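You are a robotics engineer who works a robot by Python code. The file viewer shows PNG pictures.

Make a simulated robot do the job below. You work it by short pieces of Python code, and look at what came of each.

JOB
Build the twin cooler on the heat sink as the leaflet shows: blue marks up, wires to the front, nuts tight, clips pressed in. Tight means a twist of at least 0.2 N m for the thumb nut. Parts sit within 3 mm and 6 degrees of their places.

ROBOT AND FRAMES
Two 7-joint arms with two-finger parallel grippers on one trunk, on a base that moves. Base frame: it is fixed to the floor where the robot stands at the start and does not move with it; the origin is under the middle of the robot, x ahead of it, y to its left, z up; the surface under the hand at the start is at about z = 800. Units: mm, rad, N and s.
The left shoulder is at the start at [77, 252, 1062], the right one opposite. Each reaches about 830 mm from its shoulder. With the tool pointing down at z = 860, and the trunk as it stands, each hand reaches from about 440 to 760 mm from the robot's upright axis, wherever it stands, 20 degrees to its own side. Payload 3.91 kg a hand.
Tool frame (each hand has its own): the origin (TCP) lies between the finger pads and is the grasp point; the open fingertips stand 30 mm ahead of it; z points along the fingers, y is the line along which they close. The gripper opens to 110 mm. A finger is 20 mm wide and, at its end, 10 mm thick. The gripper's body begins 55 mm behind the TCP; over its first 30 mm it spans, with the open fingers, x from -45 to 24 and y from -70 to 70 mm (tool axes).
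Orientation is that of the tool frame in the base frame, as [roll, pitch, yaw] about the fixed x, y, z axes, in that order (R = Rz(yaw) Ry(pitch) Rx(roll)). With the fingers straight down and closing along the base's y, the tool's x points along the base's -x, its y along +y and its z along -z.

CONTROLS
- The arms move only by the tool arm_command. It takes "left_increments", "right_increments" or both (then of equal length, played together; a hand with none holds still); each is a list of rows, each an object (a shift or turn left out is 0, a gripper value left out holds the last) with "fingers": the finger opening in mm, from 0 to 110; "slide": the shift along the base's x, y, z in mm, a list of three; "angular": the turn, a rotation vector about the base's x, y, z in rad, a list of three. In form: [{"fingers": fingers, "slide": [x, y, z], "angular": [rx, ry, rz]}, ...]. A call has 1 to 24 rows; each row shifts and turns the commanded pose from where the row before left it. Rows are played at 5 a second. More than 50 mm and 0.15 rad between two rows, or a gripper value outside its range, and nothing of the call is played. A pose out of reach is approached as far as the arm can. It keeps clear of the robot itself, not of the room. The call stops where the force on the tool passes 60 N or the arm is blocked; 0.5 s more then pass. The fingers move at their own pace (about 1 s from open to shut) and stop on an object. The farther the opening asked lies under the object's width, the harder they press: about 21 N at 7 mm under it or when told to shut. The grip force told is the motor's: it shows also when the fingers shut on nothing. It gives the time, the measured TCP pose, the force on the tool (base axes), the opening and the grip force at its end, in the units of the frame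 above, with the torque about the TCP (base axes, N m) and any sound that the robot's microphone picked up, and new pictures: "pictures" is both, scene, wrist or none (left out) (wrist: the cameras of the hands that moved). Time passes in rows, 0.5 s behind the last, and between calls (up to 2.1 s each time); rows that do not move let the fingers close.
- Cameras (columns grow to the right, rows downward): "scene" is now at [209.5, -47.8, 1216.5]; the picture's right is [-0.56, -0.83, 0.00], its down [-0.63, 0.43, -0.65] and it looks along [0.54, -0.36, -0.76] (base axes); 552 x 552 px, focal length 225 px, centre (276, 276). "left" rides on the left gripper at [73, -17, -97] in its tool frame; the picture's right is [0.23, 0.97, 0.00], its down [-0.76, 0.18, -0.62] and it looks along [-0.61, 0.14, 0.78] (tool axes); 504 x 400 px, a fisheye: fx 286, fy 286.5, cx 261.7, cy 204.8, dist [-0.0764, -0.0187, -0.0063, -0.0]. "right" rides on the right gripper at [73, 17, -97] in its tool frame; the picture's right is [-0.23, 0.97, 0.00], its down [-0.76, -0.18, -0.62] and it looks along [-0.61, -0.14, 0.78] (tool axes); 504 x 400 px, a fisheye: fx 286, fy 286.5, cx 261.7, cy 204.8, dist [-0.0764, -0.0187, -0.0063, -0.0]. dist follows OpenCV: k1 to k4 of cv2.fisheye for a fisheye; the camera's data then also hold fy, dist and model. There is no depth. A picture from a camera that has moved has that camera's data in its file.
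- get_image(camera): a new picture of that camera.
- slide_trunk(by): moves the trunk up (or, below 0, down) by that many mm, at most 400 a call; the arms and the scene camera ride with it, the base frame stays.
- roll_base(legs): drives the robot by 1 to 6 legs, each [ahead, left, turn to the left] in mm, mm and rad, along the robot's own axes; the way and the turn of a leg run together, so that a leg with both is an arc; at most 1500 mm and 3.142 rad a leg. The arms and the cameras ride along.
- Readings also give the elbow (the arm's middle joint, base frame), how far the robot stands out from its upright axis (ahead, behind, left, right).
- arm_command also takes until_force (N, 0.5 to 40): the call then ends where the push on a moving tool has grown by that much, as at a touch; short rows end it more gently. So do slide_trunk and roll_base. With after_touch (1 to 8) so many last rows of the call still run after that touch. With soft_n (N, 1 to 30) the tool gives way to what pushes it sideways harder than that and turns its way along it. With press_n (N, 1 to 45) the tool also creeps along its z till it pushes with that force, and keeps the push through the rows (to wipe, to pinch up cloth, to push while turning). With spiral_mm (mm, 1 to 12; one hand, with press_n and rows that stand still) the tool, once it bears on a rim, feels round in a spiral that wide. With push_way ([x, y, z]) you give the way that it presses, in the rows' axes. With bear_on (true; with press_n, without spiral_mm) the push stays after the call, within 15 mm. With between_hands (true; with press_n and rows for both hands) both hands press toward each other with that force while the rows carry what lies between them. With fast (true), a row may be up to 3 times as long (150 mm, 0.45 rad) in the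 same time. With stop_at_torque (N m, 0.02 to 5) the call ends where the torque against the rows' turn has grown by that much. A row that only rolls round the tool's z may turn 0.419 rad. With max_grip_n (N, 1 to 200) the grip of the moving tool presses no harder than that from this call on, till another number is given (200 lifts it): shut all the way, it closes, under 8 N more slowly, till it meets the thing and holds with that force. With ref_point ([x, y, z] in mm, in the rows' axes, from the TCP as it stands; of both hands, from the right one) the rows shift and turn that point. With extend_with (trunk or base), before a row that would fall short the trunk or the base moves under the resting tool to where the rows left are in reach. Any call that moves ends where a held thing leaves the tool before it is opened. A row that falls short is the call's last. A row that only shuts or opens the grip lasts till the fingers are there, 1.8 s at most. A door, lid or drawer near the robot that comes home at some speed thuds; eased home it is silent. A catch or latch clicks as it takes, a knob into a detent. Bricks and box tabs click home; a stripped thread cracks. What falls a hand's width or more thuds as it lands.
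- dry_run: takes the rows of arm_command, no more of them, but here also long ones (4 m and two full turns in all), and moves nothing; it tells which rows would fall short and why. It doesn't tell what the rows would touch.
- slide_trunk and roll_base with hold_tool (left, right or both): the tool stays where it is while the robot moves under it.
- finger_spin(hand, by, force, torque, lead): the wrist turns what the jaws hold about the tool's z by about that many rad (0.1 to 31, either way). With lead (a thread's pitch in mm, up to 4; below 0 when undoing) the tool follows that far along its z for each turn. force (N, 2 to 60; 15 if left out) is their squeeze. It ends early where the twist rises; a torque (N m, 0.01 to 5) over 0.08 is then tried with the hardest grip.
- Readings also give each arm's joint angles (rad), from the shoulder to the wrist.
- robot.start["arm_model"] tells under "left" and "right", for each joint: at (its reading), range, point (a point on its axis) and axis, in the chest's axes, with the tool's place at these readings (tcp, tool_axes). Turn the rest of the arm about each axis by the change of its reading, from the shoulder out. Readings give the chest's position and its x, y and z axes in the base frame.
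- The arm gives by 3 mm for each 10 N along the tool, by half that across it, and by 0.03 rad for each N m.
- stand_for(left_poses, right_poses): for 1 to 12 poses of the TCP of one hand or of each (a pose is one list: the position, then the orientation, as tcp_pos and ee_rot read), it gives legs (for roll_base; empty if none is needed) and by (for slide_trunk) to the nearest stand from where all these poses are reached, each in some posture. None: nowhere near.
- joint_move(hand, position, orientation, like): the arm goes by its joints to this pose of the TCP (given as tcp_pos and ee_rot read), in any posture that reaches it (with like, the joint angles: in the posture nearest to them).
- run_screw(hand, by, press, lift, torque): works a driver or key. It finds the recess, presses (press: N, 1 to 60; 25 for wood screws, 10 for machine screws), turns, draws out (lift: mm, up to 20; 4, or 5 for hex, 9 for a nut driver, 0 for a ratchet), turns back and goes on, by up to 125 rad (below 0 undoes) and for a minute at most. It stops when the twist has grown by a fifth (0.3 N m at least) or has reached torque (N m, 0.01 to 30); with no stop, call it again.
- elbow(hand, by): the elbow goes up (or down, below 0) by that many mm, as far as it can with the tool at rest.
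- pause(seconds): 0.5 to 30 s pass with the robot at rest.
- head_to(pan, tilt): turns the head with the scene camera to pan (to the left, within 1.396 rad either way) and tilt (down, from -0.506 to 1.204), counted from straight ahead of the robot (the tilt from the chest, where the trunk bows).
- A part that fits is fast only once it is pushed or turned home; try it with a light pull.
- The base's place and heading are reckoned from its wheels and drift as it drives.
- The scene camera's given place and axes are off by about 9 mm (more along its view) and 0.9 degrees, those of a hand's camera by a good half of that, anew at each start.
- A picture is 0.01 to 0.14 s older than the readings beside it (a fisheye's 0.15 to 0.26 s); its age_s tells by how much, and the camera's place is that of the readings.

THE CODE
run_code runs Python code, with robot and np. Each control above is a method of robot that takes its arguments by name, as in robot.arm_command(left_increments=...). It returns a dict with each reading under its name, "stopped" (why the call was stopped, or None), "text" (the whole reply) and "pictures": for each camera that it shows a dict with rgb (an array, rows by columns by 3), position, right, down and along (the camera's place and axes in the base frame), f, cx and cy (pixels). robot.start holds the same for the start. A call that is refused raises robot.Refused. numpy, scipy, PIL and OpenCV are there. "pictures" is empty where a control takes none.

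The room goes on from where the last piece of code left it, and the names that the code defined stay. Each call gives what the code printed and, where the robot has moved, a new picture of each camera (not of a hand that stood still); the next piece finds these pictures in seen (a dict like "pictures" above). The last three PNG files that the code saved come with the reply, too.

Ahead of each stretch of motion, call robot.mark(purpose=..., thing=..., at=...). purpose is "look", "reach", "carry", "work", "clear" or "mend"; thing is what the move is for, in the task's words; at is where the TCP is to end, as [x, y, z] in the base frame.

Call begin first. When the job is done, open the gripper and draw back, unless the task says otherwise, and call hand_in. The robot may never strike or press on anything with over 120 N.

Request:
begin()

```text
The code runs in /workdir/runs/start0.
time: 0.0
left_tcp_pos: [359.9, -62.9, 1071.3]
left_ee_rot: [-3.141, 0.0, -3.141]
left_force: [-0.2, -0.3, 0.2]
left_ft_torque: [0.01, -0.01, 0.01]
left_gripper_width: 110.4
left_finger_force: 0.1
left_joint angles: [2.281, -0.044, -1.094, 1.7, 1.798, -2.011, 1.831]
left_elbow: [402.7, 211.0, 1123.8]
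right_tcp_pos: [243.1, -358.5, 1144.6]
right_ee_rot: [-3.141, 0.001, 3.14]
right_force: [0.0, 0.5, -0.9]
right_ft_torque: [0.0, 0.03, -0.02]
right_gripper_width: 110.0
right_finger_force: 0.1
right_joint angles: [0.878, 1.906, 0.59, 2.231, 2.461, -1.99, 0.915]
right_elbow: [61.8, -559.9, 1186.8]
trunk travel left (down, up): [-325.0, 189.0]
robot x, y, heading: [1.2, -2.9, 0.0]
stands out: [465.0, 311.0, 315.0, 638.0]
chest position: [60.5, 0.0, 1072.3]
chest axes: [[0.8457, 0.0, -0.5337], [0.0, 1.0, 0.0], [0.5337, 0.0, 0.8457]]
head pan, tilt: [-0.593, 0.869]
at 0 s; pictures: scene, right, left
```

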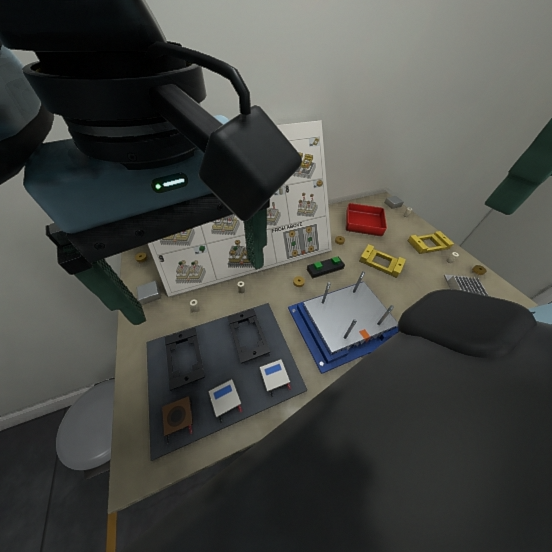

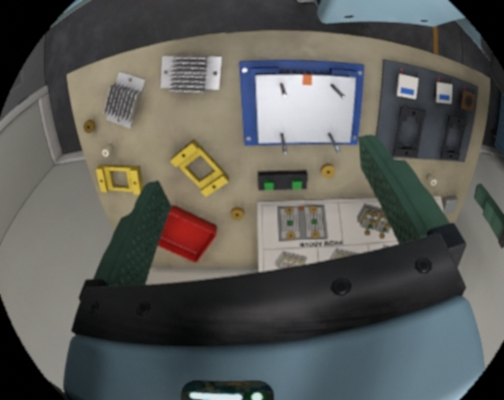

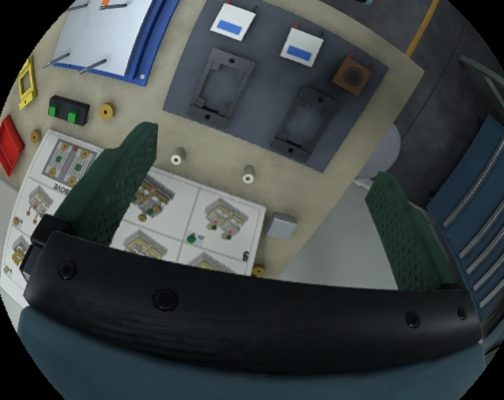

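```python
from PIL import Image
import cv2, json
print(robot.start.keys())
for k,v in robot.start['pictures'].items():
    print(k,{a:(b if a!='rgb' else b.shape) for a,b in v.items()})
print(robot.start['arm_model'])
def save(p,name,scale=2,box=None):
    im=Image.fromarray(p['rgb'] if isinstance(p,dict) else p)
    if box: im=im.crop(box)
    im=im.resize((int(im.width*scale),int(im.height*scale)),Image.LANCZOS)
    im.save(name)
S=robot.start['pictures']
save(S['scene'],'a.png',4,(130,100,400,330))
save(S['right'],'b.png',3)
save(S['left'],'c.png',3)
```

```text
dict_keys(['stopped', 'text', 'time', 'left_tcp_pos', 'left_ee_rot', 'left_force', 'left_ft_torque', 'left_gripper_width', 'left_finger_force', 'left_joint angles', 'left_elbow', 'right_tcp_pos', 'right_ee_rot', 'right_force', 'right_ft_torque', 'right_gripper_width', 'right_finger_force', 'right_joint angles', 'right_elbow', 'trunk travel left (down, up)', 'robot x, y, heading', 'stands out', 'chest position', 'chest axes', 'head pan, tilt', 'pictures', 'arm_model'])
scene {'position': array([ 209.5,  -47.8, 1216.5]), 'right': array([-0.5598, -0.8286,  0.    ]), 'down': array([-0.6326,  0.4274, -0.6459]), 'along': array([ 0.5352, -0.3616, -0.7634]), 'f': 224.6, 'cx': 276.0, 'cy': 276.0, 'age_s': 0.031, 'rgb': (552, 552, 3)}
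right {'position': array([ 170. , -340.4, 1240.3]), 'right': array([0.2298, 0.9732, 0.001 ]), 'down': array([ 0.7607, -0.1803,  0.6235]), 'along': array([ 0.6071, -0.1426, -0.7818]), 'f': 286.0, 'cx': 261.7, 'cy': 204.8, 'fy': 286.5, 'dist': array([-0.0764, -0.0187, -0.0063, -0.    ]), 'model': 'fisheye', 'age_s': 0.16, 'rgb': (400, 504, 3)}
left {'position': array([ 287.4,  -80.4, 1168.9]), 'right': array([-2.286e-01,  9.735e-01, -1.000e-04]), 'down': array([0.7608, 0.1786, 0.624 ]), 'along': array([ 0.6074,  0.1426, -0.7815]), 'f': 286.0, 'cx': 261.7, 'cy': 204.8, 'fy': 286.5, 'dist': array([-0.0764, -0.0187, -0.0063, -0.    ]), 'model': 'fisheye', 'age_s': 0.204, 'rgb': (400, 504, 3)}
{'left': {'at': [2.28097, -0.04363, -1.0945, 1.69995, 1.79699, -2.0101, 1.83102], 'range': [[-1.15192, 2.96706], [-0.40143, 2.56563], [-2.56563, 2.56563], [0.03491, 2.51327], [-2.86234, 2.86234], [-2.00713, 2.00713], [-3.00197, 3.00197]], 'point': [[20.0, 182.0, 0.0], [20.0, 252.0, 0.0], [95.6, 247.6, 65.0], [262.3, 210.8, 226.4], [241.9, 120.1, 270.2], [153.6, -62.7, 319.5], [182.9, -62.6, 273.0]], 'axis': [[0.0, -1.0, 0.0], [-0.6519, 0.0, 0.7583], [-0.7576, 0.0437, -0.6513], [0.5642, -0.458, -0.6869], [0.4231, 0.8749, -0.2358], [-0.8175, 0.2563, -0.5158], [-0.5336, 0.0, 0.8457]], 'slides': [False, False, False, False, False, False, False], 'tcp': [254.9, -62.6, 158.8], 'tool_axes': [[-0.8457, -0.001, -0.5336], [-0.0009, 1.0, -0.0005], [0.5336, 0.0, -0.8457]]}, 'right': {'at': [0.87773, 1.90555, 0.5894, 2.23001, 2.46144, -1.9895, 0.91455], 'range': [[-1.15192, 2.96706], [-0.40143, 2.56563], [-2.56563, 2.56563], [0.03491, 2.51327], [-2.86234, 2.86234], [-2.00713, 2.00713], [-3.00197, 3.00197]], 'point': [[20.0, -182.0, 0.0], [20.0, -252.0, 0.0], [-5.2, -346.3, 21.0], [-60.3, -560.8, 99.1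], [-38.9, -508.8, 185.1], [14.5, -357.8, 319.3], [43.8, -357.8, 272.8]], 'axis': [[0.0, -1.0, 0.0], [-0.6389, 0.0, -0.7693], [-0.2528, -0.9445, 0.2099], [-0.9591, 0.2732, 0.0739], [0.2553, 0.7228, 0.6421], [0.669, -0.6116, 0.4224], [0.5339, 0.0, -0.8456]], 'slides': [False, False, False, False, False, False, False], 'tcp': [115.9, -357.8, 158.6], 'tool_axes': [[-0.8456, 0.0017, -0.5339], [0.0015, 1.0, 0.0009], [0.5339, 0.0, -0.8456]]}}
at 0 s; pictures: a.png, b.png, c.png
```

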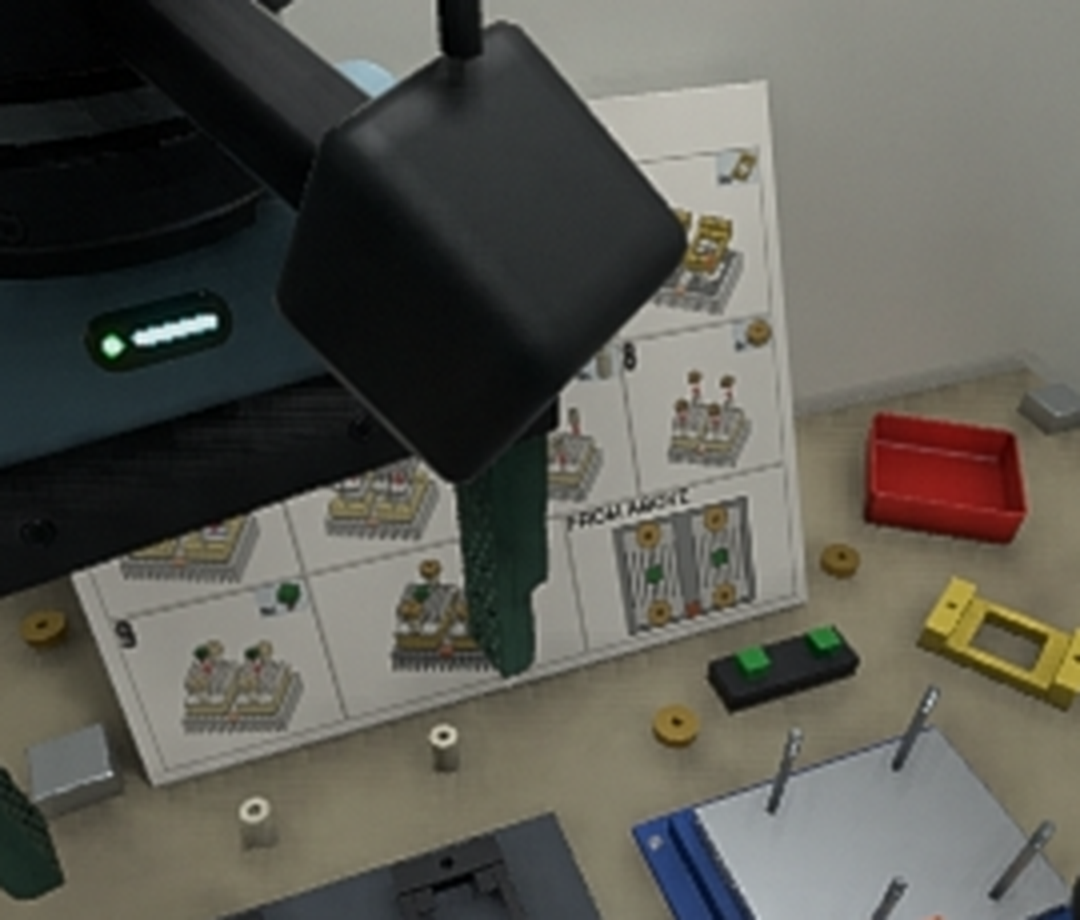

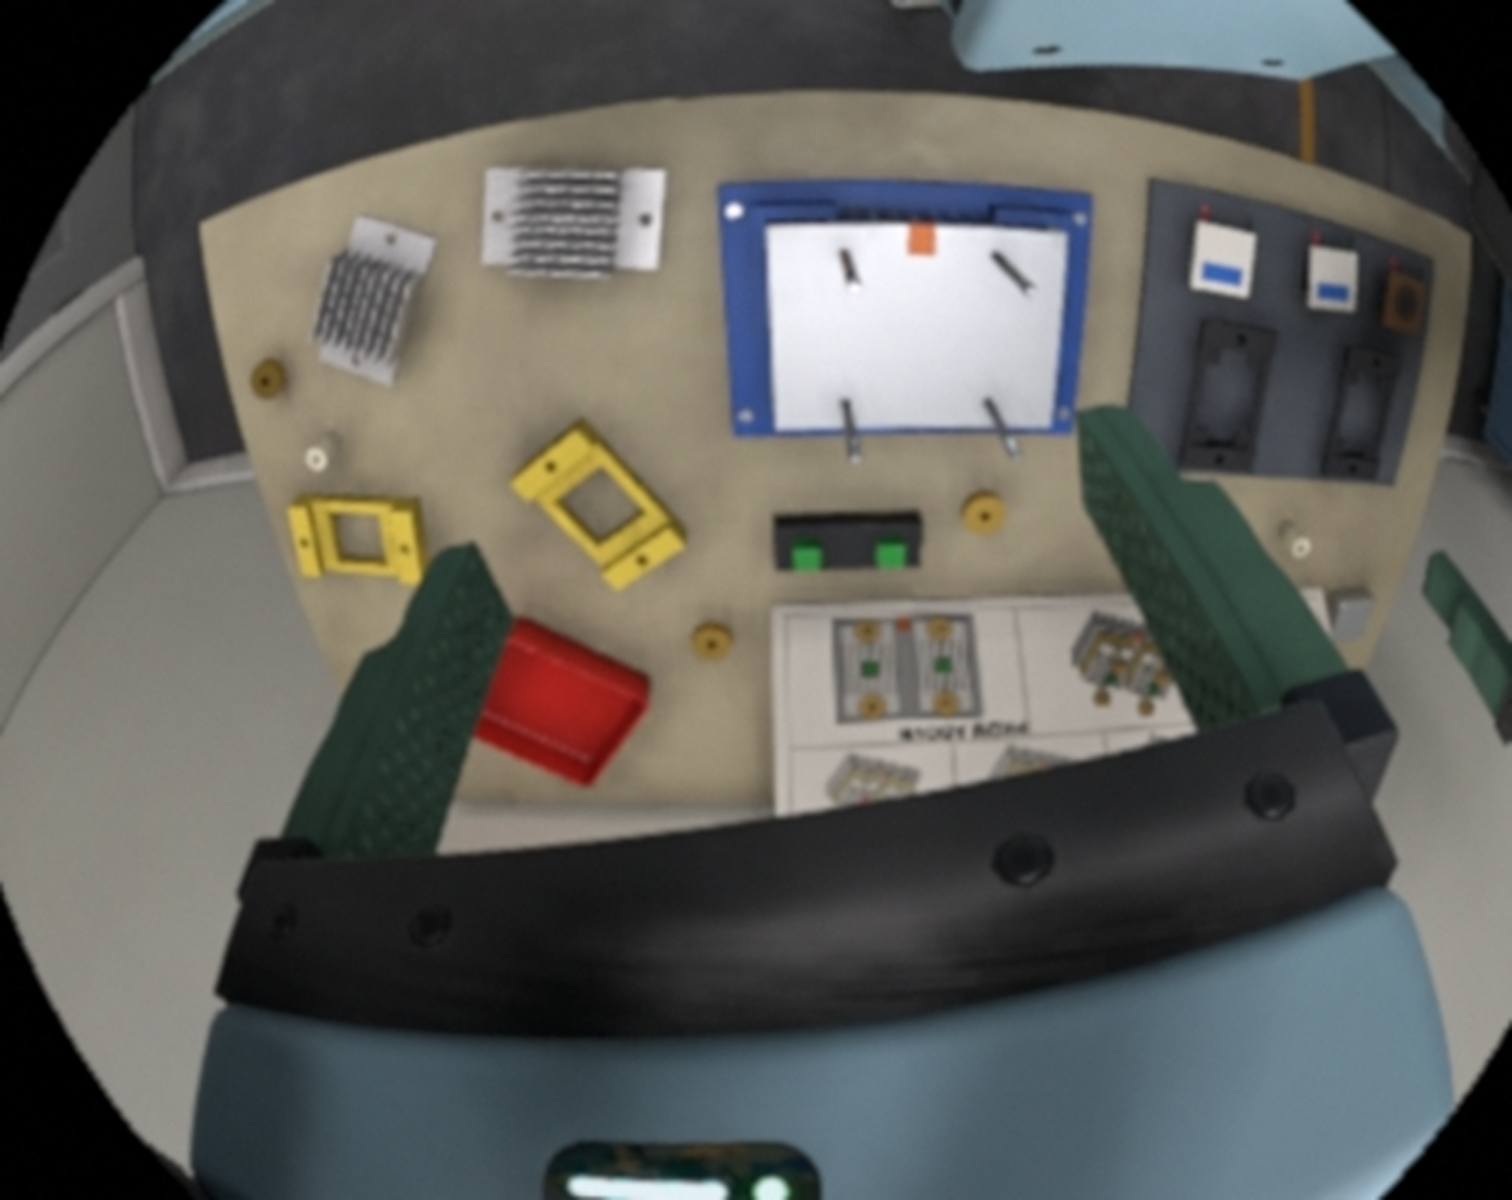

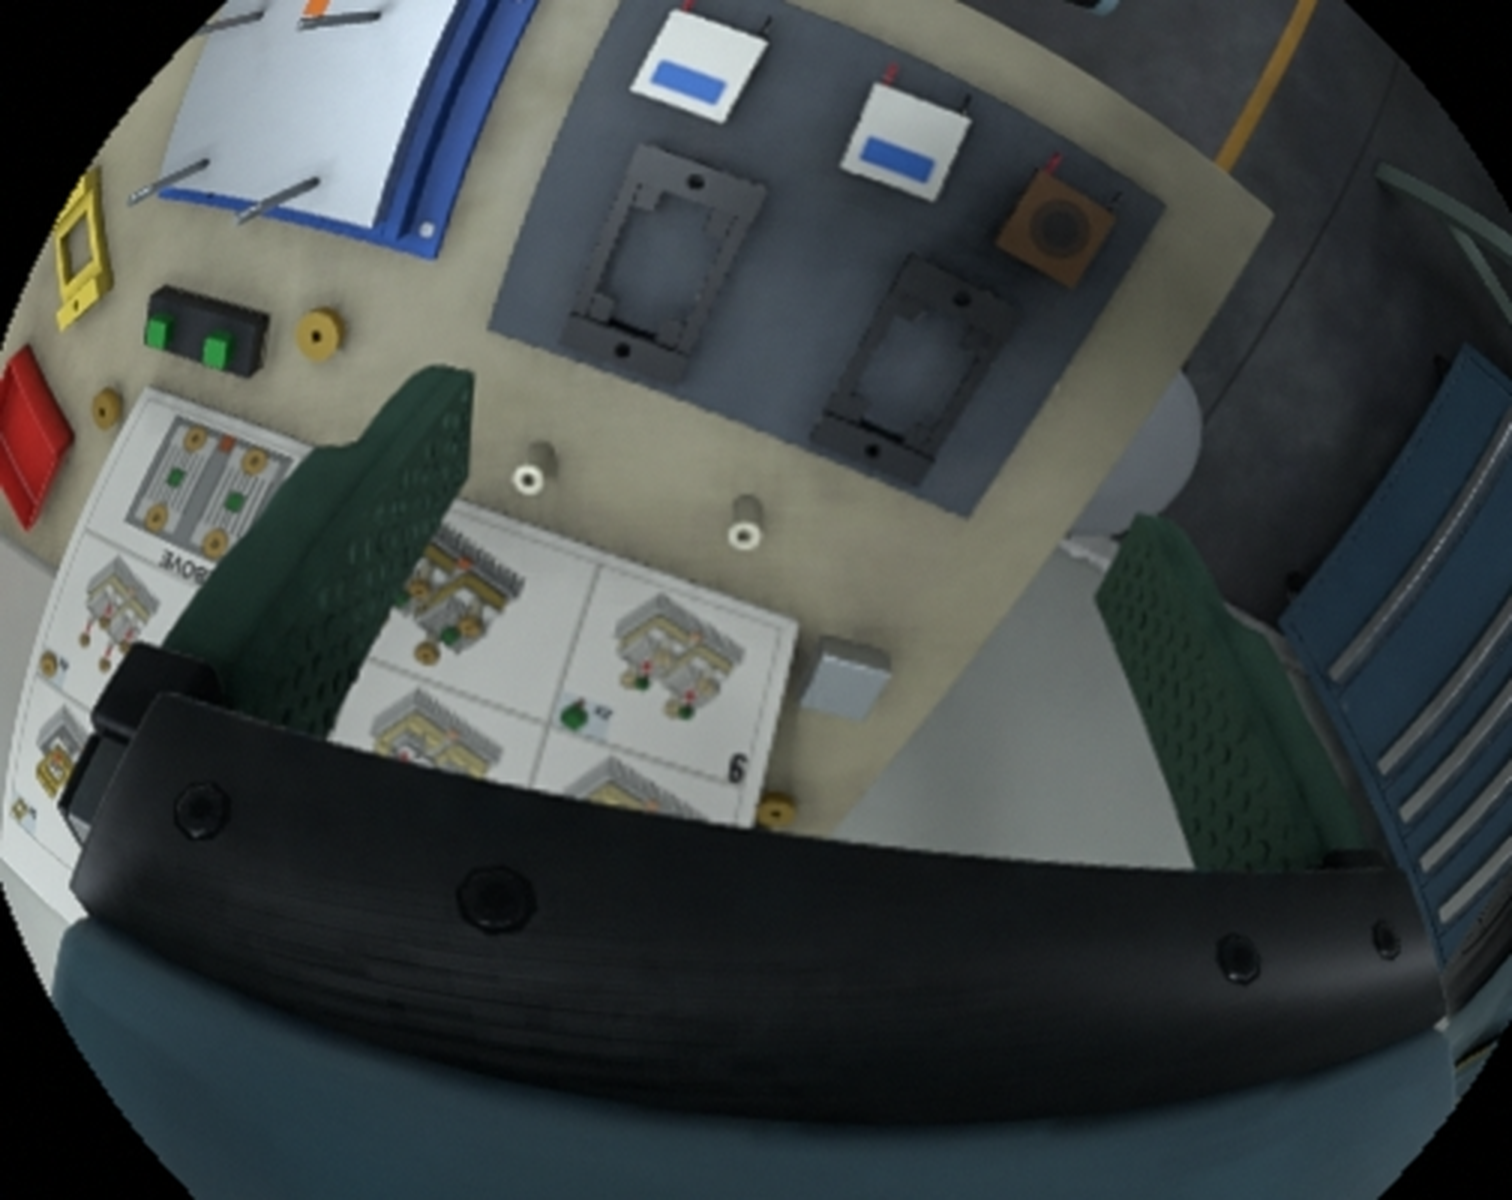

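```python
from scipy.spatial.transform import Rotation as Rot
np.set_printoptions(precision=1,suppress=True,linewidth=150)
def ray(p,u,v):
    x=(u-p['cx'])/p['f']; y=(v-p['cy'])/p.get('fy',p['f'])
    if p.get('model')=='fisheye':
        rd=np.hypot(x,y); k=p['dist']; th=rd
        for _ in range(30):
            t2=th*th
            f=th*(1+k[0]*t2+k[1]*t2**2+k[2]*t2**3+k[3]*t2**4)-rd
            df=1+3*k[0]*t2+5*k[1]*t2**2+7*k[2]*t2**3+9*k[3]*t2**4
            th-=f/df
        s=np.sin(th)/max(rd,1e-9)
        d=np.array([x*s,y*s,np.cos(th)])
    else:
        d=np.array([x,y,1.]); d/=np.linalg.norm(d)
    return d[0]*np.array(p['right'])+d[1]*np.array(p['down'])+d[2]*np.array(p['along'])
def hit(p,u,v,z):
    d=ray(p,u,v); o=np.array(p['position']); return o+d*(z-o[2])/d[2]
def proj(p,X):
    X=np.asarray(X,float); D=X-np.array(p['position'])
    x=D@np.array(p['right']); y=D@np.array(p['down']); z=D@np.array(p['along'])
    if p.get('model')=='fisheye':
        r=np.hypot(x,y); th=np.arctan2(r,z); k=p['dist']; t2=th*th
        rd=th*(1+k[0]*t2+k[1]*t2**2+k[2]*t2**3+k[3]*t2**4)
        s=rd/np.maximum(r,1e-9)
        u=p['cx']+p['f']*x*s; v=p['cy']+p['fy']*y*s
        bad=th>1.4
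    else:
        u=p['cx']+p['f']*x/z; v=p['cy']+p['f']*y/z; bad=z<=0
    u=np.where(bad,-1e4,u); v=np.where(bad,-1e4,v)
    return np.stack([u,v],-1)
def tri(obs):
    A=np.zeros((3,3)); b=np.zeros(3)
    for p,u,v in obs:
        d=ray(p,u,v); M=np.eye(3)-np.outer(d,d); A+=M; b+=M@np.array(p['position'])
    X=np.linalg.solve(A,b)
    return X,[float(np.round(np.linalg.norm(np.cross(X-np.array(p['position']),ray(p,u,v))),2)) for p,u,v in obs]
def ortho(p,z,x0,x1,y0,y1,s=2,name=None,grid=50):
    # picture: up = +x, left = +y
    xs=np.arange(x1,x0,-1/s); ys=np.arange(y1,y0,-1/s)
    X,Y=np.meshgrid(xs,ys,indexing='ij')
    uv=proj(p,np.stack([X,Y,np.full_like(X,z)],-1)).astype(np.float32)
    im=cv2.remap(p['rgb'],uv[...,0],uv[...,1],cv2.INTER_CUBIC)
    im=np.ascontiguousarray(im)
    if grid:
        ov=im.copy()
        for x in np.arange(np.ceil(x0/grid)*grid,x1,grid):
            r=int(round((x1-x)*s)); cv2.line(ov,(0,r),(im.shape[1],r),(0,255,255),1); cv2.putText(im,str(int(x)),(2,r-2),0,0.4,(255,0,0),1);cv2.putText(ov,str(int(x)),(2,r-2),0,0.4,(255,0,0),1)
        for y in np.arange(np.ceil(y0/grid)*grid,y1,grid):
            c=int(round((y1-y)*s)); cv2.line(ov,(c,0),(c,im.shape[0]),(0,255,255),1); cv2.putText(im,str(int(y)),(c+2,12),0,0.4,(255,0,0),1);cv2.putText(ov,str(int(y)),(c+2,12),0,0.4,(255,0,0),1)
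        im=cv2.addWeighted(im,0.75,ov,0.25,0)
    if name: Image.fromarray(im).save(name)
    return im
for k,n in zip(['scene','right','left'],'abc'):
    ortho(S[k],800,150,750,-800,150,1.5,n+'.png')
# triangulate some
print(tri([(S['scene'],130+676/4,100+722/4),(S['right'],985/3,516/3),(S['left'],317/3,337/3)]))
print(tri([(S['scene'],130+444/4,100+735/4),(S['right'],1300/3,547/3),(S['left'],528/3,480/3)]))
print(tri([(S['scene'],130+655/4,100+842/4),(S['right'],1064/3,413/3),(S['left'],427/3,231/3)]))
```

```text
(array([ 454.9, -282.6,  806.7]), [3.3, 4.77, 5.14])
(array([ 431.4, -129.3,  930.4]), [3.11, 2.34, 5.37])
(array([ 397.7, -225.3,  800.3]), [3.58, 4.74, 6.17])
at 0 s; pictures: a.png, b.png, c.png
```

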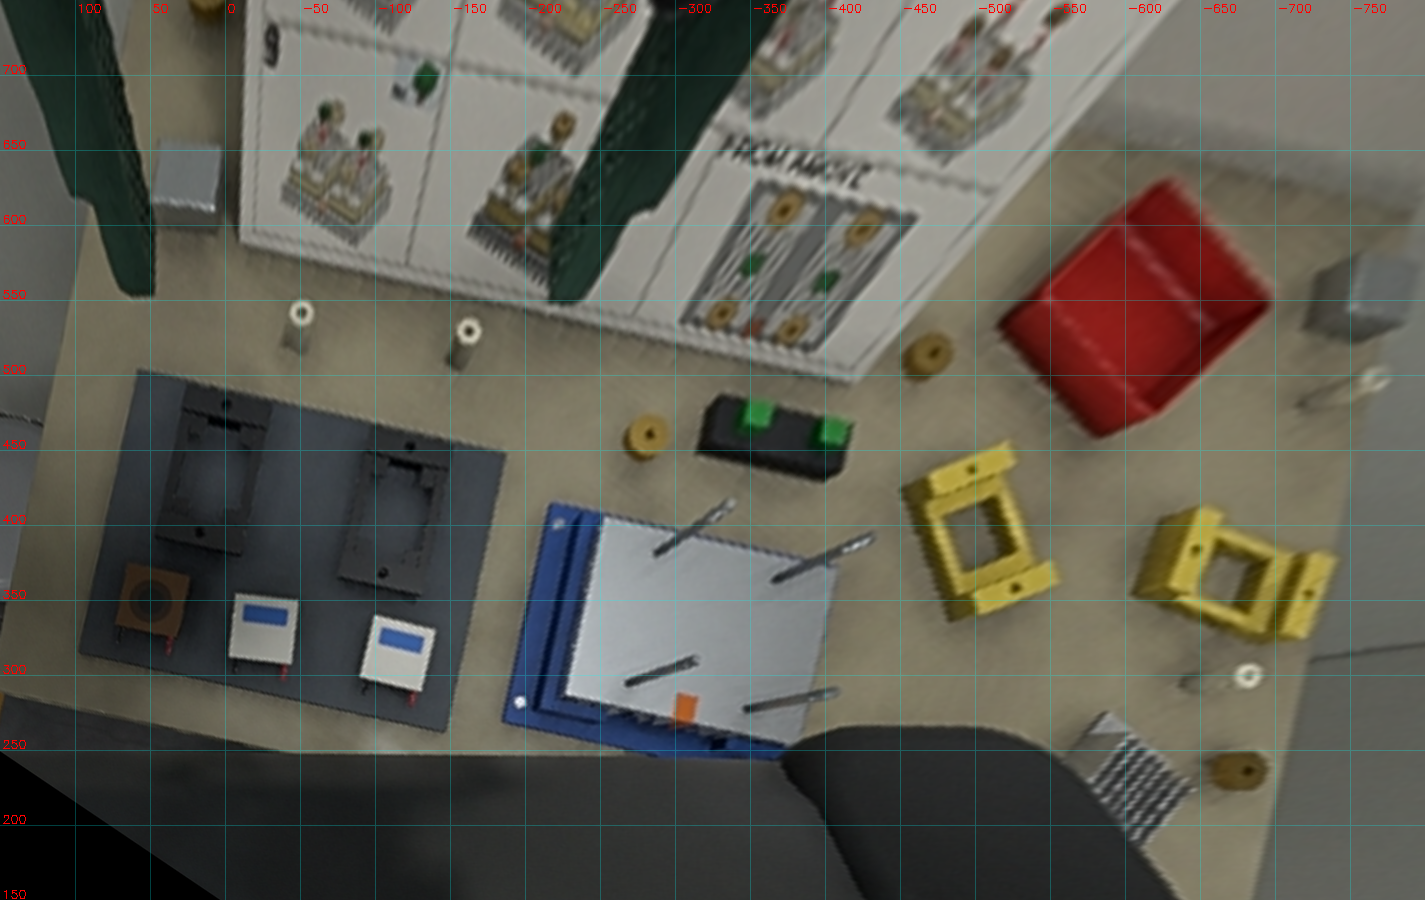

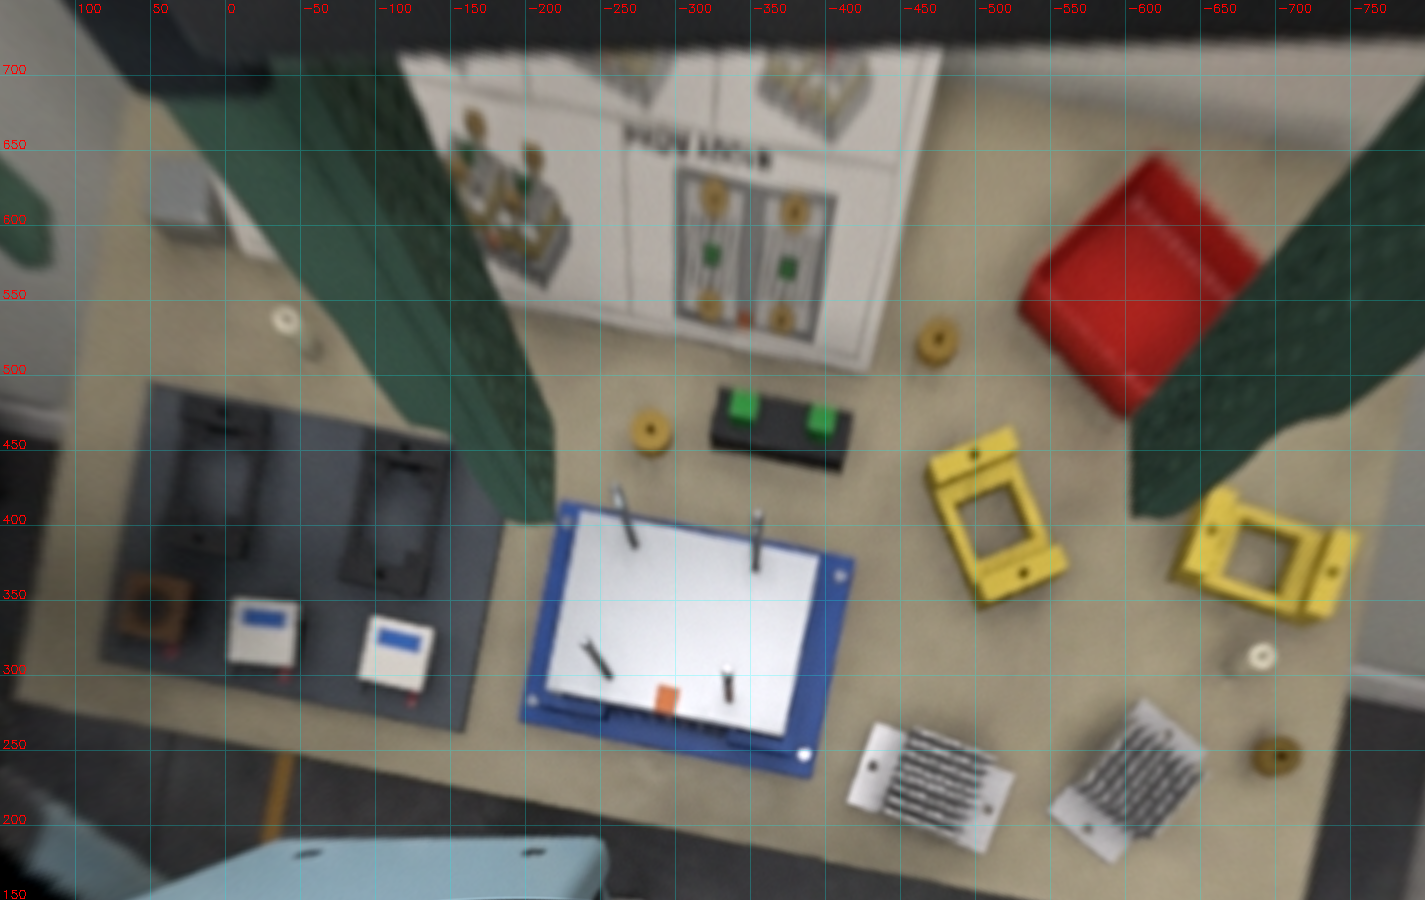

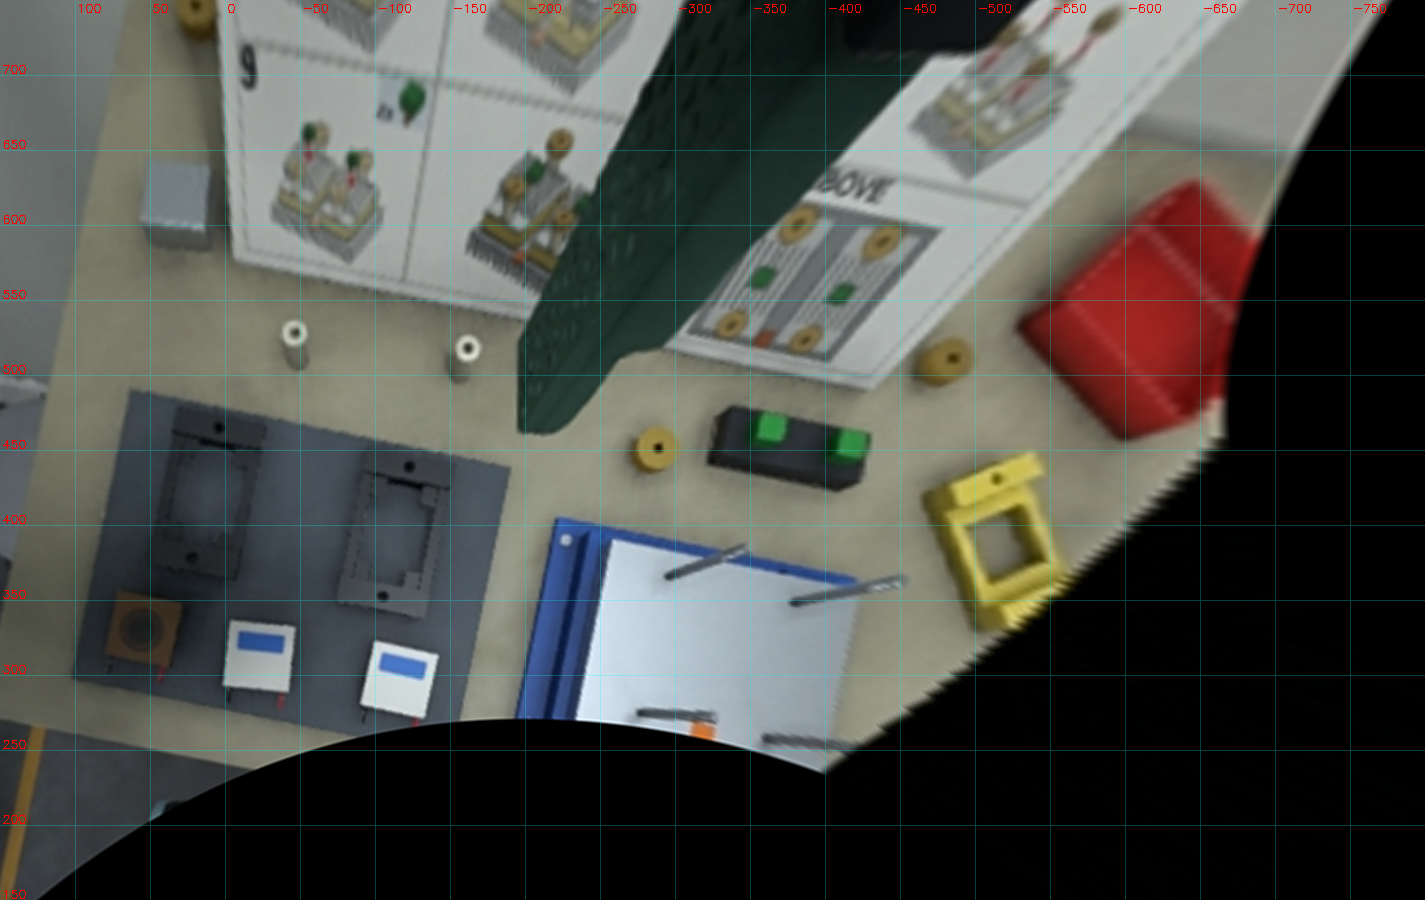

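```python
def down(yaw):  # yaw: rotation about base z from the standard fingers-down pose
    return Rot.from_euler('z',yaw).as_matrix()@np.diag([-1.,1,-1])
def eul(R): return Rot.from_matrix(R).as_euler('xyz')
def pose(p,yaw): return list(map(float,p))+list(map(float,eul(down(yaw))))
h=-0.19
L=[pose([430,10,835],h),pose([400,-110,835],h),pose([325,-25,835],h),pose([615,28,835],h),pose([730,20,835],h),pose([330,-265,870],h),pose([315,-335,870],h),pose([330,-265,950],h),pose([280,-260,930],h)]
Rr=[pose([215,-470,840],h),pose([225,-595,840],h),pose([400,-500,840],h),pose([360,-670,840],h),pose([235,-690,835],h),pose([540,-740,835],h),pose([315,-335,870],h),pose([330,-265,950],h),pose([280,-260,930],h)]
for a,b in [(L,Rr),(L[:4]+L[5:],Rr),(L,None),(None,Rr)]:
    kw={}
    if a: kw['left_poses']=a
    if b: kw['right_poses']=b
    try:
        r=robot.stand_for(**kw); print(r['text'] if r else r)
    except Exception as e: print('E',e)
```

```text
legs: None
by: None
legs: None
by: None
legs: [[75.0, 0.0, 0.0], [0.0, 0.0, -0.524]]
by: 100.0
legs: [[-75.0, -300.0, 0.0]]
by: 100.0
at 0 s; pictures: scene
```

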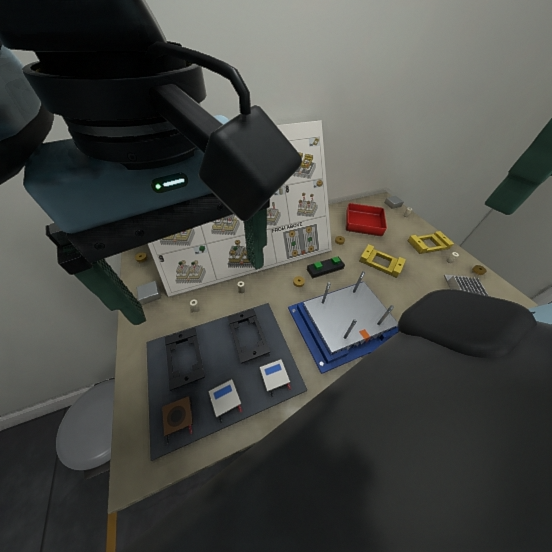

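```python
AM=robot.start['arm_model']
def fk(hand,q,full=False):
    m=AM[hand]; T=np.eye(4); pts=[]; axs=[]
    for i in range(7):
        a=np.array(m['axis'][i]); a=a/np.linalg.norm(a); p=np.array(m['point'][i])
        pts.append(T[:3,:3]@p+T[:3,3]); axs.append(T[:3,:3]@a)
        R=Rot.from_rotvec(a*(q[i]-m['at'][i])).as_matrix()
        M=np.eye(4); M[:3,:3]=R; M[:3,3]=p-R@p; T=T@M
    P=T[:3,:3]@np.array(m['tcp'])+T[:3,3]; R=T[:3,:3]@np.array(m['tool_axes']).T
    return (P,R,np.array(pts),np.array(axs)) if full else (P,R)
def chest(r): return np.array(r['chest position']),np.array(r['chest axes']).T
cp,cR=chest(robot.start)
for hd in ['left','right']:
    P,R,pts,axs=fk(hd,robot.start[hd+'_joint angles'],True)
    print(cp+cR@P,robot.start[hd+'_tcp_pos']); print(np.round(cR@R,3).tolist()); print(pts@cR.T+cp)
    P,R,pts,axs=fk(hd,np.zeros(7),True); print('zero',P,pts,np.round(axs,2).tolist(),np.round(R,2).tolist())
def ik(hand,P,R,q0,cp,cR,it=80,marg=0.03):
    Pt=cR.T@(np.array(P)-cp); Rt=cR.T@R; q=np.array(q0,float); rg=np.array(AM[hand]['range']); lo=rg[:,0]+marg; hi=rg[:,1]-marg
    q=np.clip(q,lo,hi)
    for _ in range(it):
        p,r,pts,axs=fk(hand,q,True)
        e=np.r_[(Pt-p)/300,Rot.from_matrix(Rt@r.T).as_rotvec()]
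        if np.linalg.norm(e)<1e-3: return q,True
        J=np.r_[np.cross(axs,p-pts).T/300,axs.T]
        free=np.ones(7,bool)
        for _k in range(3):
            Jf=J*free; dq=Jf.T@np.linalg.solve(Jf@Jf.T+1e-3*np.eye(6),e)
            bad=((q<=lo+1e-9)&(dq<0))|((q>=hi-1e-9)&(dq>0))
            if not bad.any(): break
            free&=~bad
        n=np.abs(dq).max()
        if n>0.3: dq*=0.3/n
        q=np.clip(q+dq,lo,hi)
    return q,False
import time
t=time.time()
for z in [835,930]:
  print('z',z,'cols y=',list(range(500,-501,-100)))
  for x in range(850,200,-50):
    s=''
    for y in range(500,-501,-50):
        ok=False
        for q0 in [robot.start['left_joint angles'],[0.8,0.5,-0.5,1.3,1.5,-1.0,1.5],[0.8,1.2,0.3,1.3,2.2,-1.5,1.0],[0.8,0.3,0,1.3,0,1.0,0.]]:
            q,ok=ik('left',[x,y,z],down(0),q0,cp,cR,40)
            if ok: break
        s+='#' if ok else '.'
    print(x,s)
print(time.time()-t)
```

```text
[ 360.5  -62.5 1070.7] [359.9, -62.9, 1071.3]
[[-1.0, -0.0, -0.001], [-0.0, 1.0, 0.001], [0.001, 0.001, -1.0]]
[[  77.4  182.  1061.6]
 [  77.4  252.  1061.6]
 [ 176.   247.6 1076.3]
 [ 403.1  210.7 1123.8]
 [ 409.2  120.  1171.8]
 [ 360.8  -62.7 1260.7]
 [ 360.7  -62.6 1205.7]]
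zero [  19.8  252.  -830. ] [[  20.   182.     0. ]
 [  20.   252.     0. ]
 [  20.   252.   -99.8]
 [  49.9  251.9 -332.8]
 [  20.   252.  -431.1]
 [  19.9  252.1 -640. ]
 [  19.9  252.  -695. ]] [[0.0, -1.0, 0.0], [1.0, 0.0, -0.0], [0.0, 0.0, 1.0], [-0.0, -1.0, 0.0], [0.0, 0.0, 1.0], [0.0, -1.0, 0.0], [0.0, 0.0, 1.0]] [[-1.0, -0.0, -0.0], [0.0, 1.0, -0.0], [0.0, 0.0, -1.0]]
[ 243.  -357.8 1144.6] [243.1, -358.5, 1144.6]
[[-1.0, 0.002, 0.001], [0.002, 1.0, -0.002], [-0.001, -0.002, -1.0]]
[[  77.4 -182.  1061.6]
 [  77.4 -252.  1061.6]
 [  67.3 -346.3 1092.9]
 [  62.3 -560.7 1188.4]
 [ 126.2 -508.6 1249.7]
 [ 242.9 -357.4 1334.6]
 [ 242.9 -357.5 1279.6]]
zero [  19.9 -252.2 -830. ] [[  20.  -182.     0. ]
 [  20.  -252.     0. ]
 [  20.1 -252.   -99.8]
 [  50.  -252.  -332.8]
 [  20.  -252.1 -431. ]
 [  20.  -252.2 -640. ]
 [  19.9 -252.2 -694.9]] [[0.0, -1.0, 0.0], [-1.0, 0.0, -0.0], [-0.0, -0.0, -1.0], [-0.0, -1.0, 0.0], [-0.0, -0.0, -1.0], [-0.0, -1.0, 0.0], [-0.0, -0.0, -1.0]] [[-1.0, 0.0, -0.0], [-0.0, 1.0, -0.0], [0.0, -0.0, -1.0]]
z 835 cols y= [500, 400, 300, 200, 100, 0, -100, -200, -300, -400, -500]
850 .....................
800 .....................
750 .....................
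700 ..#######............
650 ###########..........
600 #############........
550 ##############.......
500 ##############.......
450 ##############.......
400 ###############......
350 ###############......
300 ###.....######.......
250 ##.......#####.......
z 930 cols y= [500, 400, 300, 200, 100, 0, -100, -200, -300, -400, -500]
850 .....................
800 .....................
750 .....................
700 ..######.............
650 ###########..........
600 #############........
550 #############........
500 ##############.......
450 ##############.......
400 ###############......
350 ###############......
300 ###.....######.......
250 ##.......#####.......
12.40099811553955
at 0 s; pictures: none, as the robot has not moved
```

```python
ortho(S['right'],0,-800,1200,-2200,1000,0.4,'a.png',200)
ortho(S['left'],0,-800,1200,-1000,2000,0.4,'b.png',200)
save(S['scene'],'c.png',2)
```

```text
at 0 s; pictures: a.png, b.png, c.png
```

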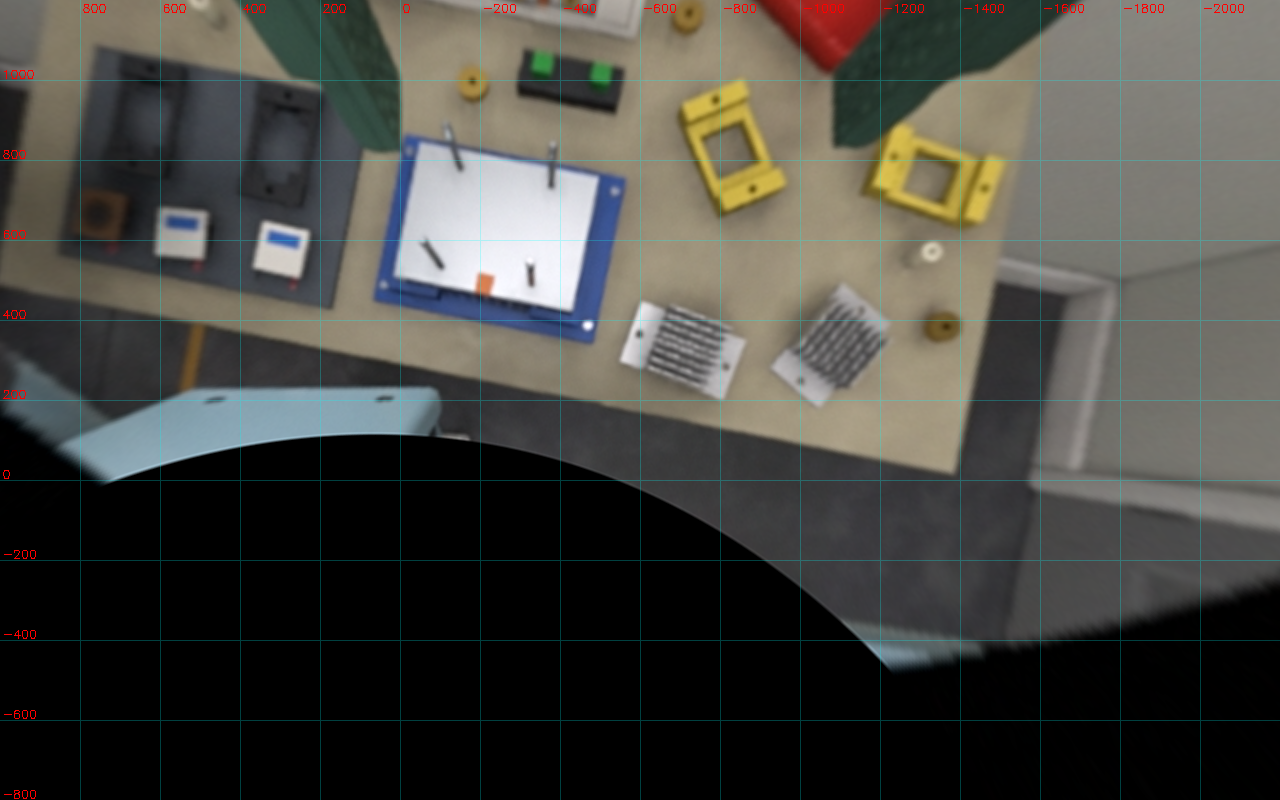

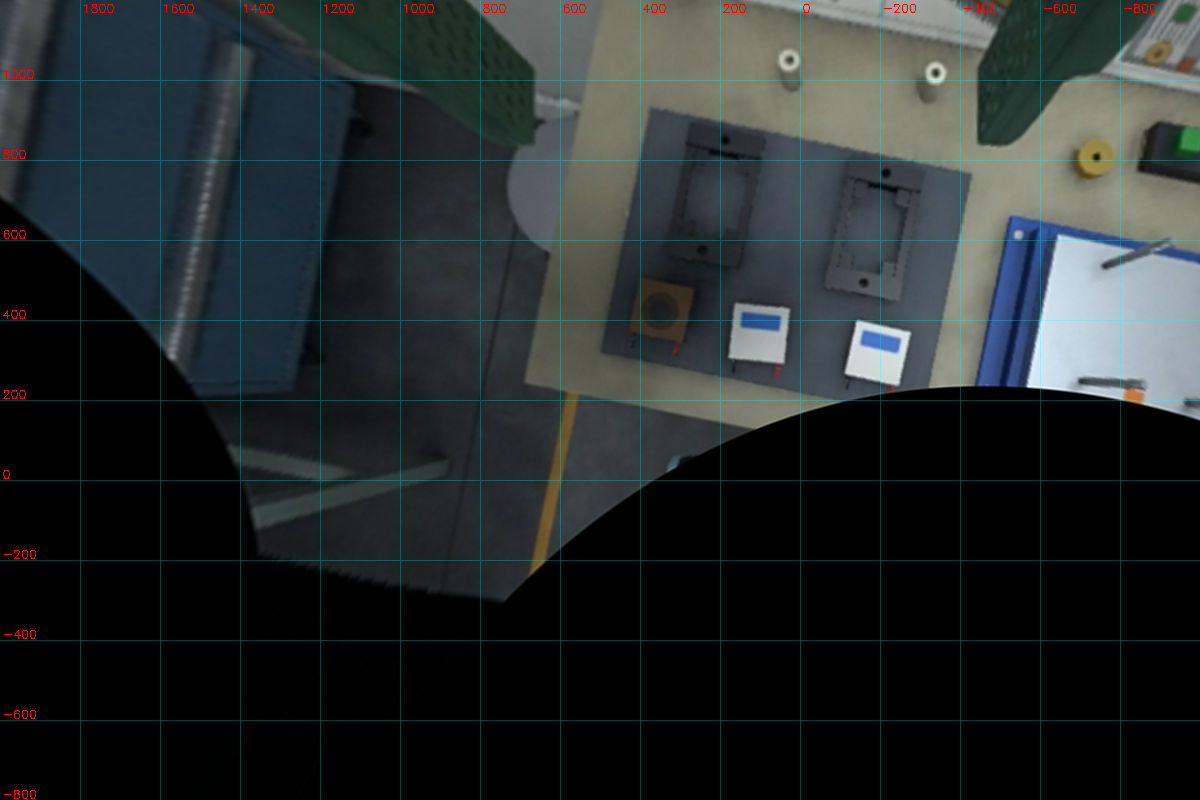

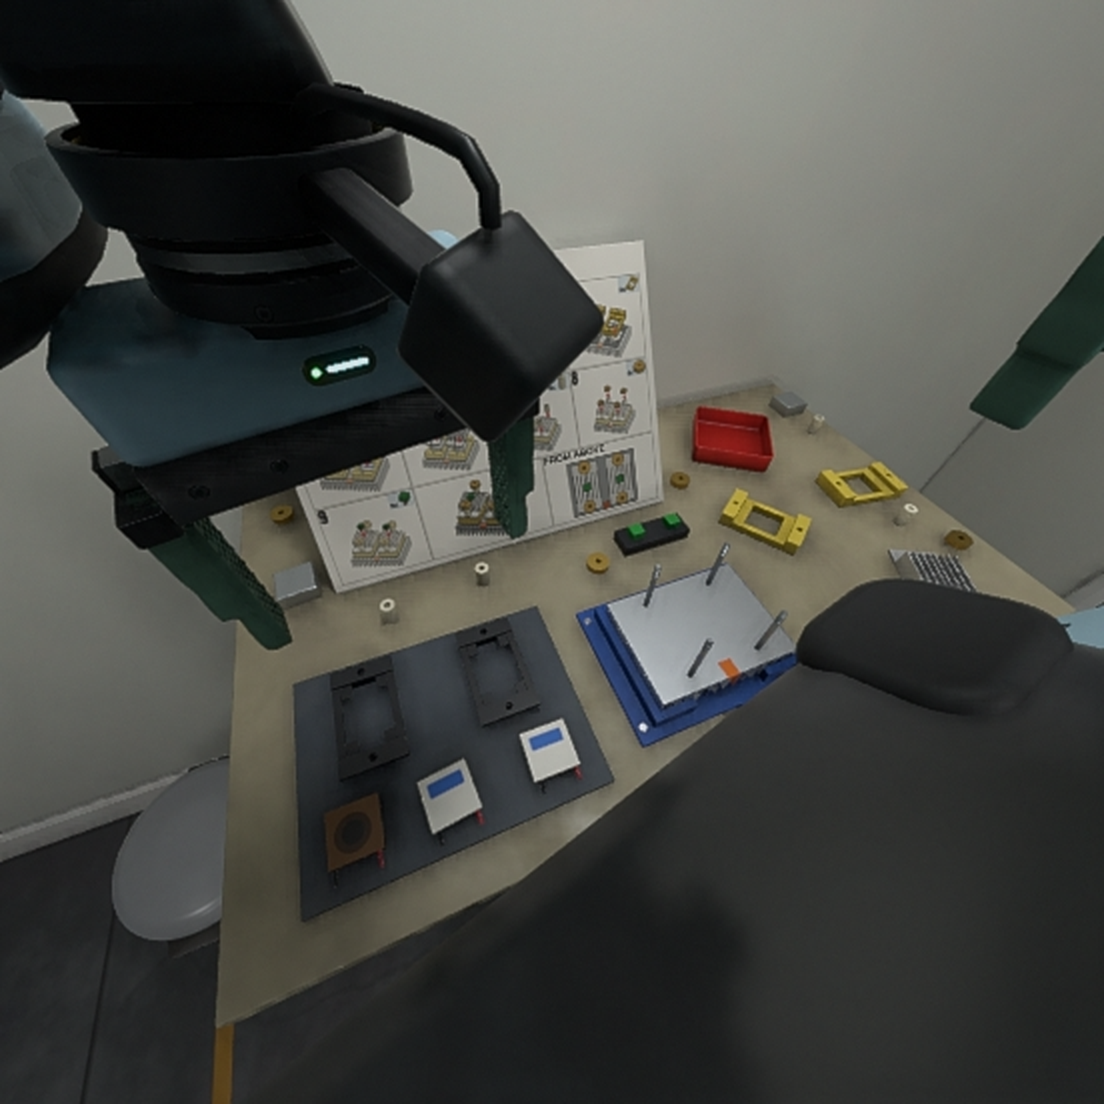

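```python
ST={'r':robot.start}
LOG=[]   # (tag, camera, picture, tcp pos, R, reading)
def Rof(e): return Rot.from_euler('xyz',e).as_matrix()
def cur(hand): r=ST['r']; return np.array(r[hand+'_tcp_pos'],float),Rof(r[hand+'_ee_rot'])
def upd(r,tag='',show=True,hand=None):
    if 'left_tcp_pos' in r: ST['r']=r
    for k,p in (r.get('pictures') or {}).items(): LOG.append(dict(tag=tag,cam=k,p=p,r=ST['r']))
    if show:
        for hd in ([hand] if hand else ['left','right']):
            print(tag,hd,'t',r.get('time'),'pos',r[hd+'_tcp_pos'],'rot',r[hd+'_ee_rot'],'F',r[hd+'_force'],'T',r[hd+'_ft_torque'],'w',r[hd+'_gripper_width'],'gf',r[hd+'_finger_force'],'q',r[hd+'_joint angles'])
        if r.get('stopped'): print('STOPPED',r['stopped'])
        for l in r['text'].split('\n'):
            if not any(l.startswith(s) for s in ['left_','right_','time','trunk travel','robot x','stands','chest','head pan']): print('  |',l[:400])
    return r
def rows_to(P0,R0,way,step=40,astep=0.12,fingers=None,ease=True):
    # way: list of (P,R); smooth path through them
    Ps=[np.array(P0,float)]+[np.array(w[0],float) for w in way]; Rs=[R0]+[w[1] for w in way]
    L=[max(np.linalg.norm(Ps[i+1]-Ps[i])/step,Rot.from_matrix(Rs[i+1]@Rs[i].T).magnitude()/astep,1e-6) for i in range(len(way))]
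    cum=np.r_[0,np.cumsum(L)]; tot=cum[-1]
    n=max(1,int(np.ceil(tot)))
    if ease and tot>2:
        n=int(np.ceil(tot+1)); w=np.ones(n); w[0]=w[-1]=0.5
    else: w=np.ones(n)
    s=np.cumsum(w)/w.sum()*tot
    rows=[]; Pp,Rp=Ps[0],Rs[0]
    for si in s:
        i=min(np.searchsorted(cum,si-1e-9)-1,len(way)-1); i=max(i,0); f=(si-cum[i])/L[i]
        P=Ps[i]+(Ps[i+1]-Ps[i])*f; R=Rot.from_rotvec(Rot.from_matrix(Rs[i+1]@Rs[i].T).as_rotvec()*f).as_matrix()@Rs[i]
        row={'slide':[float(x) for x in P-Pp],'angular':[float(x) for x in Rot.from_matrix(R@Rp.T).as_rotvec()]}
        if fingers is not None: row['fingers']=float(fingers)
        rows.append(row); Pp,Rp=P,R
    return rows
def snap(cam,tag=''):
    r=robot.get_image(camera=cam); p=r['pictures'][cam]; LOG.append(dict(tag=tag,cam=cam,p=p,r=ST['r'])); return p
P,R=cur('left')
rows=rows_to(P,R,[([430,235,1010],down(0))])
print(robot.dry_run(left_increments=rows)['text'])
robot.mark(purpose='look',thing='leaflet',at=[430,235,1010])
r=upd(robot.arm_command(left_increments=rows),'clear view')
p=snap('scene','leaf'); save(p,'a.png',5,(120,110,340,300))
```

```text
every row is in reach
clear view left t 2.4 pos [430.1, 236.8, 1009.2] rot [-3.14, 0.0, 3.14] F [-0.3, -0.1, 0.7] T [0.01, -0.01, 0.03] w 110.4 gf 0.0 q [2.363, 0.927, -1.405, 2.068, 1.866, -1.805, 1.189]
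clear view right t 2.4 pos [243.1, -358.7, 1144.6] rot [-3.141, 0.001, 3.14] F [-0.6, 0.0, -0.7] T [0.03, 0.01, 0.0] w 110.0 gf 0.1 q [0.878, 1.904, 0.588, 2.231, 2.461, -1.99, 0.915]
  | left joints allow a turn about the tool's z of: [4.189, -1.92]
at 2 s; pictures: scene, left, a.png
```

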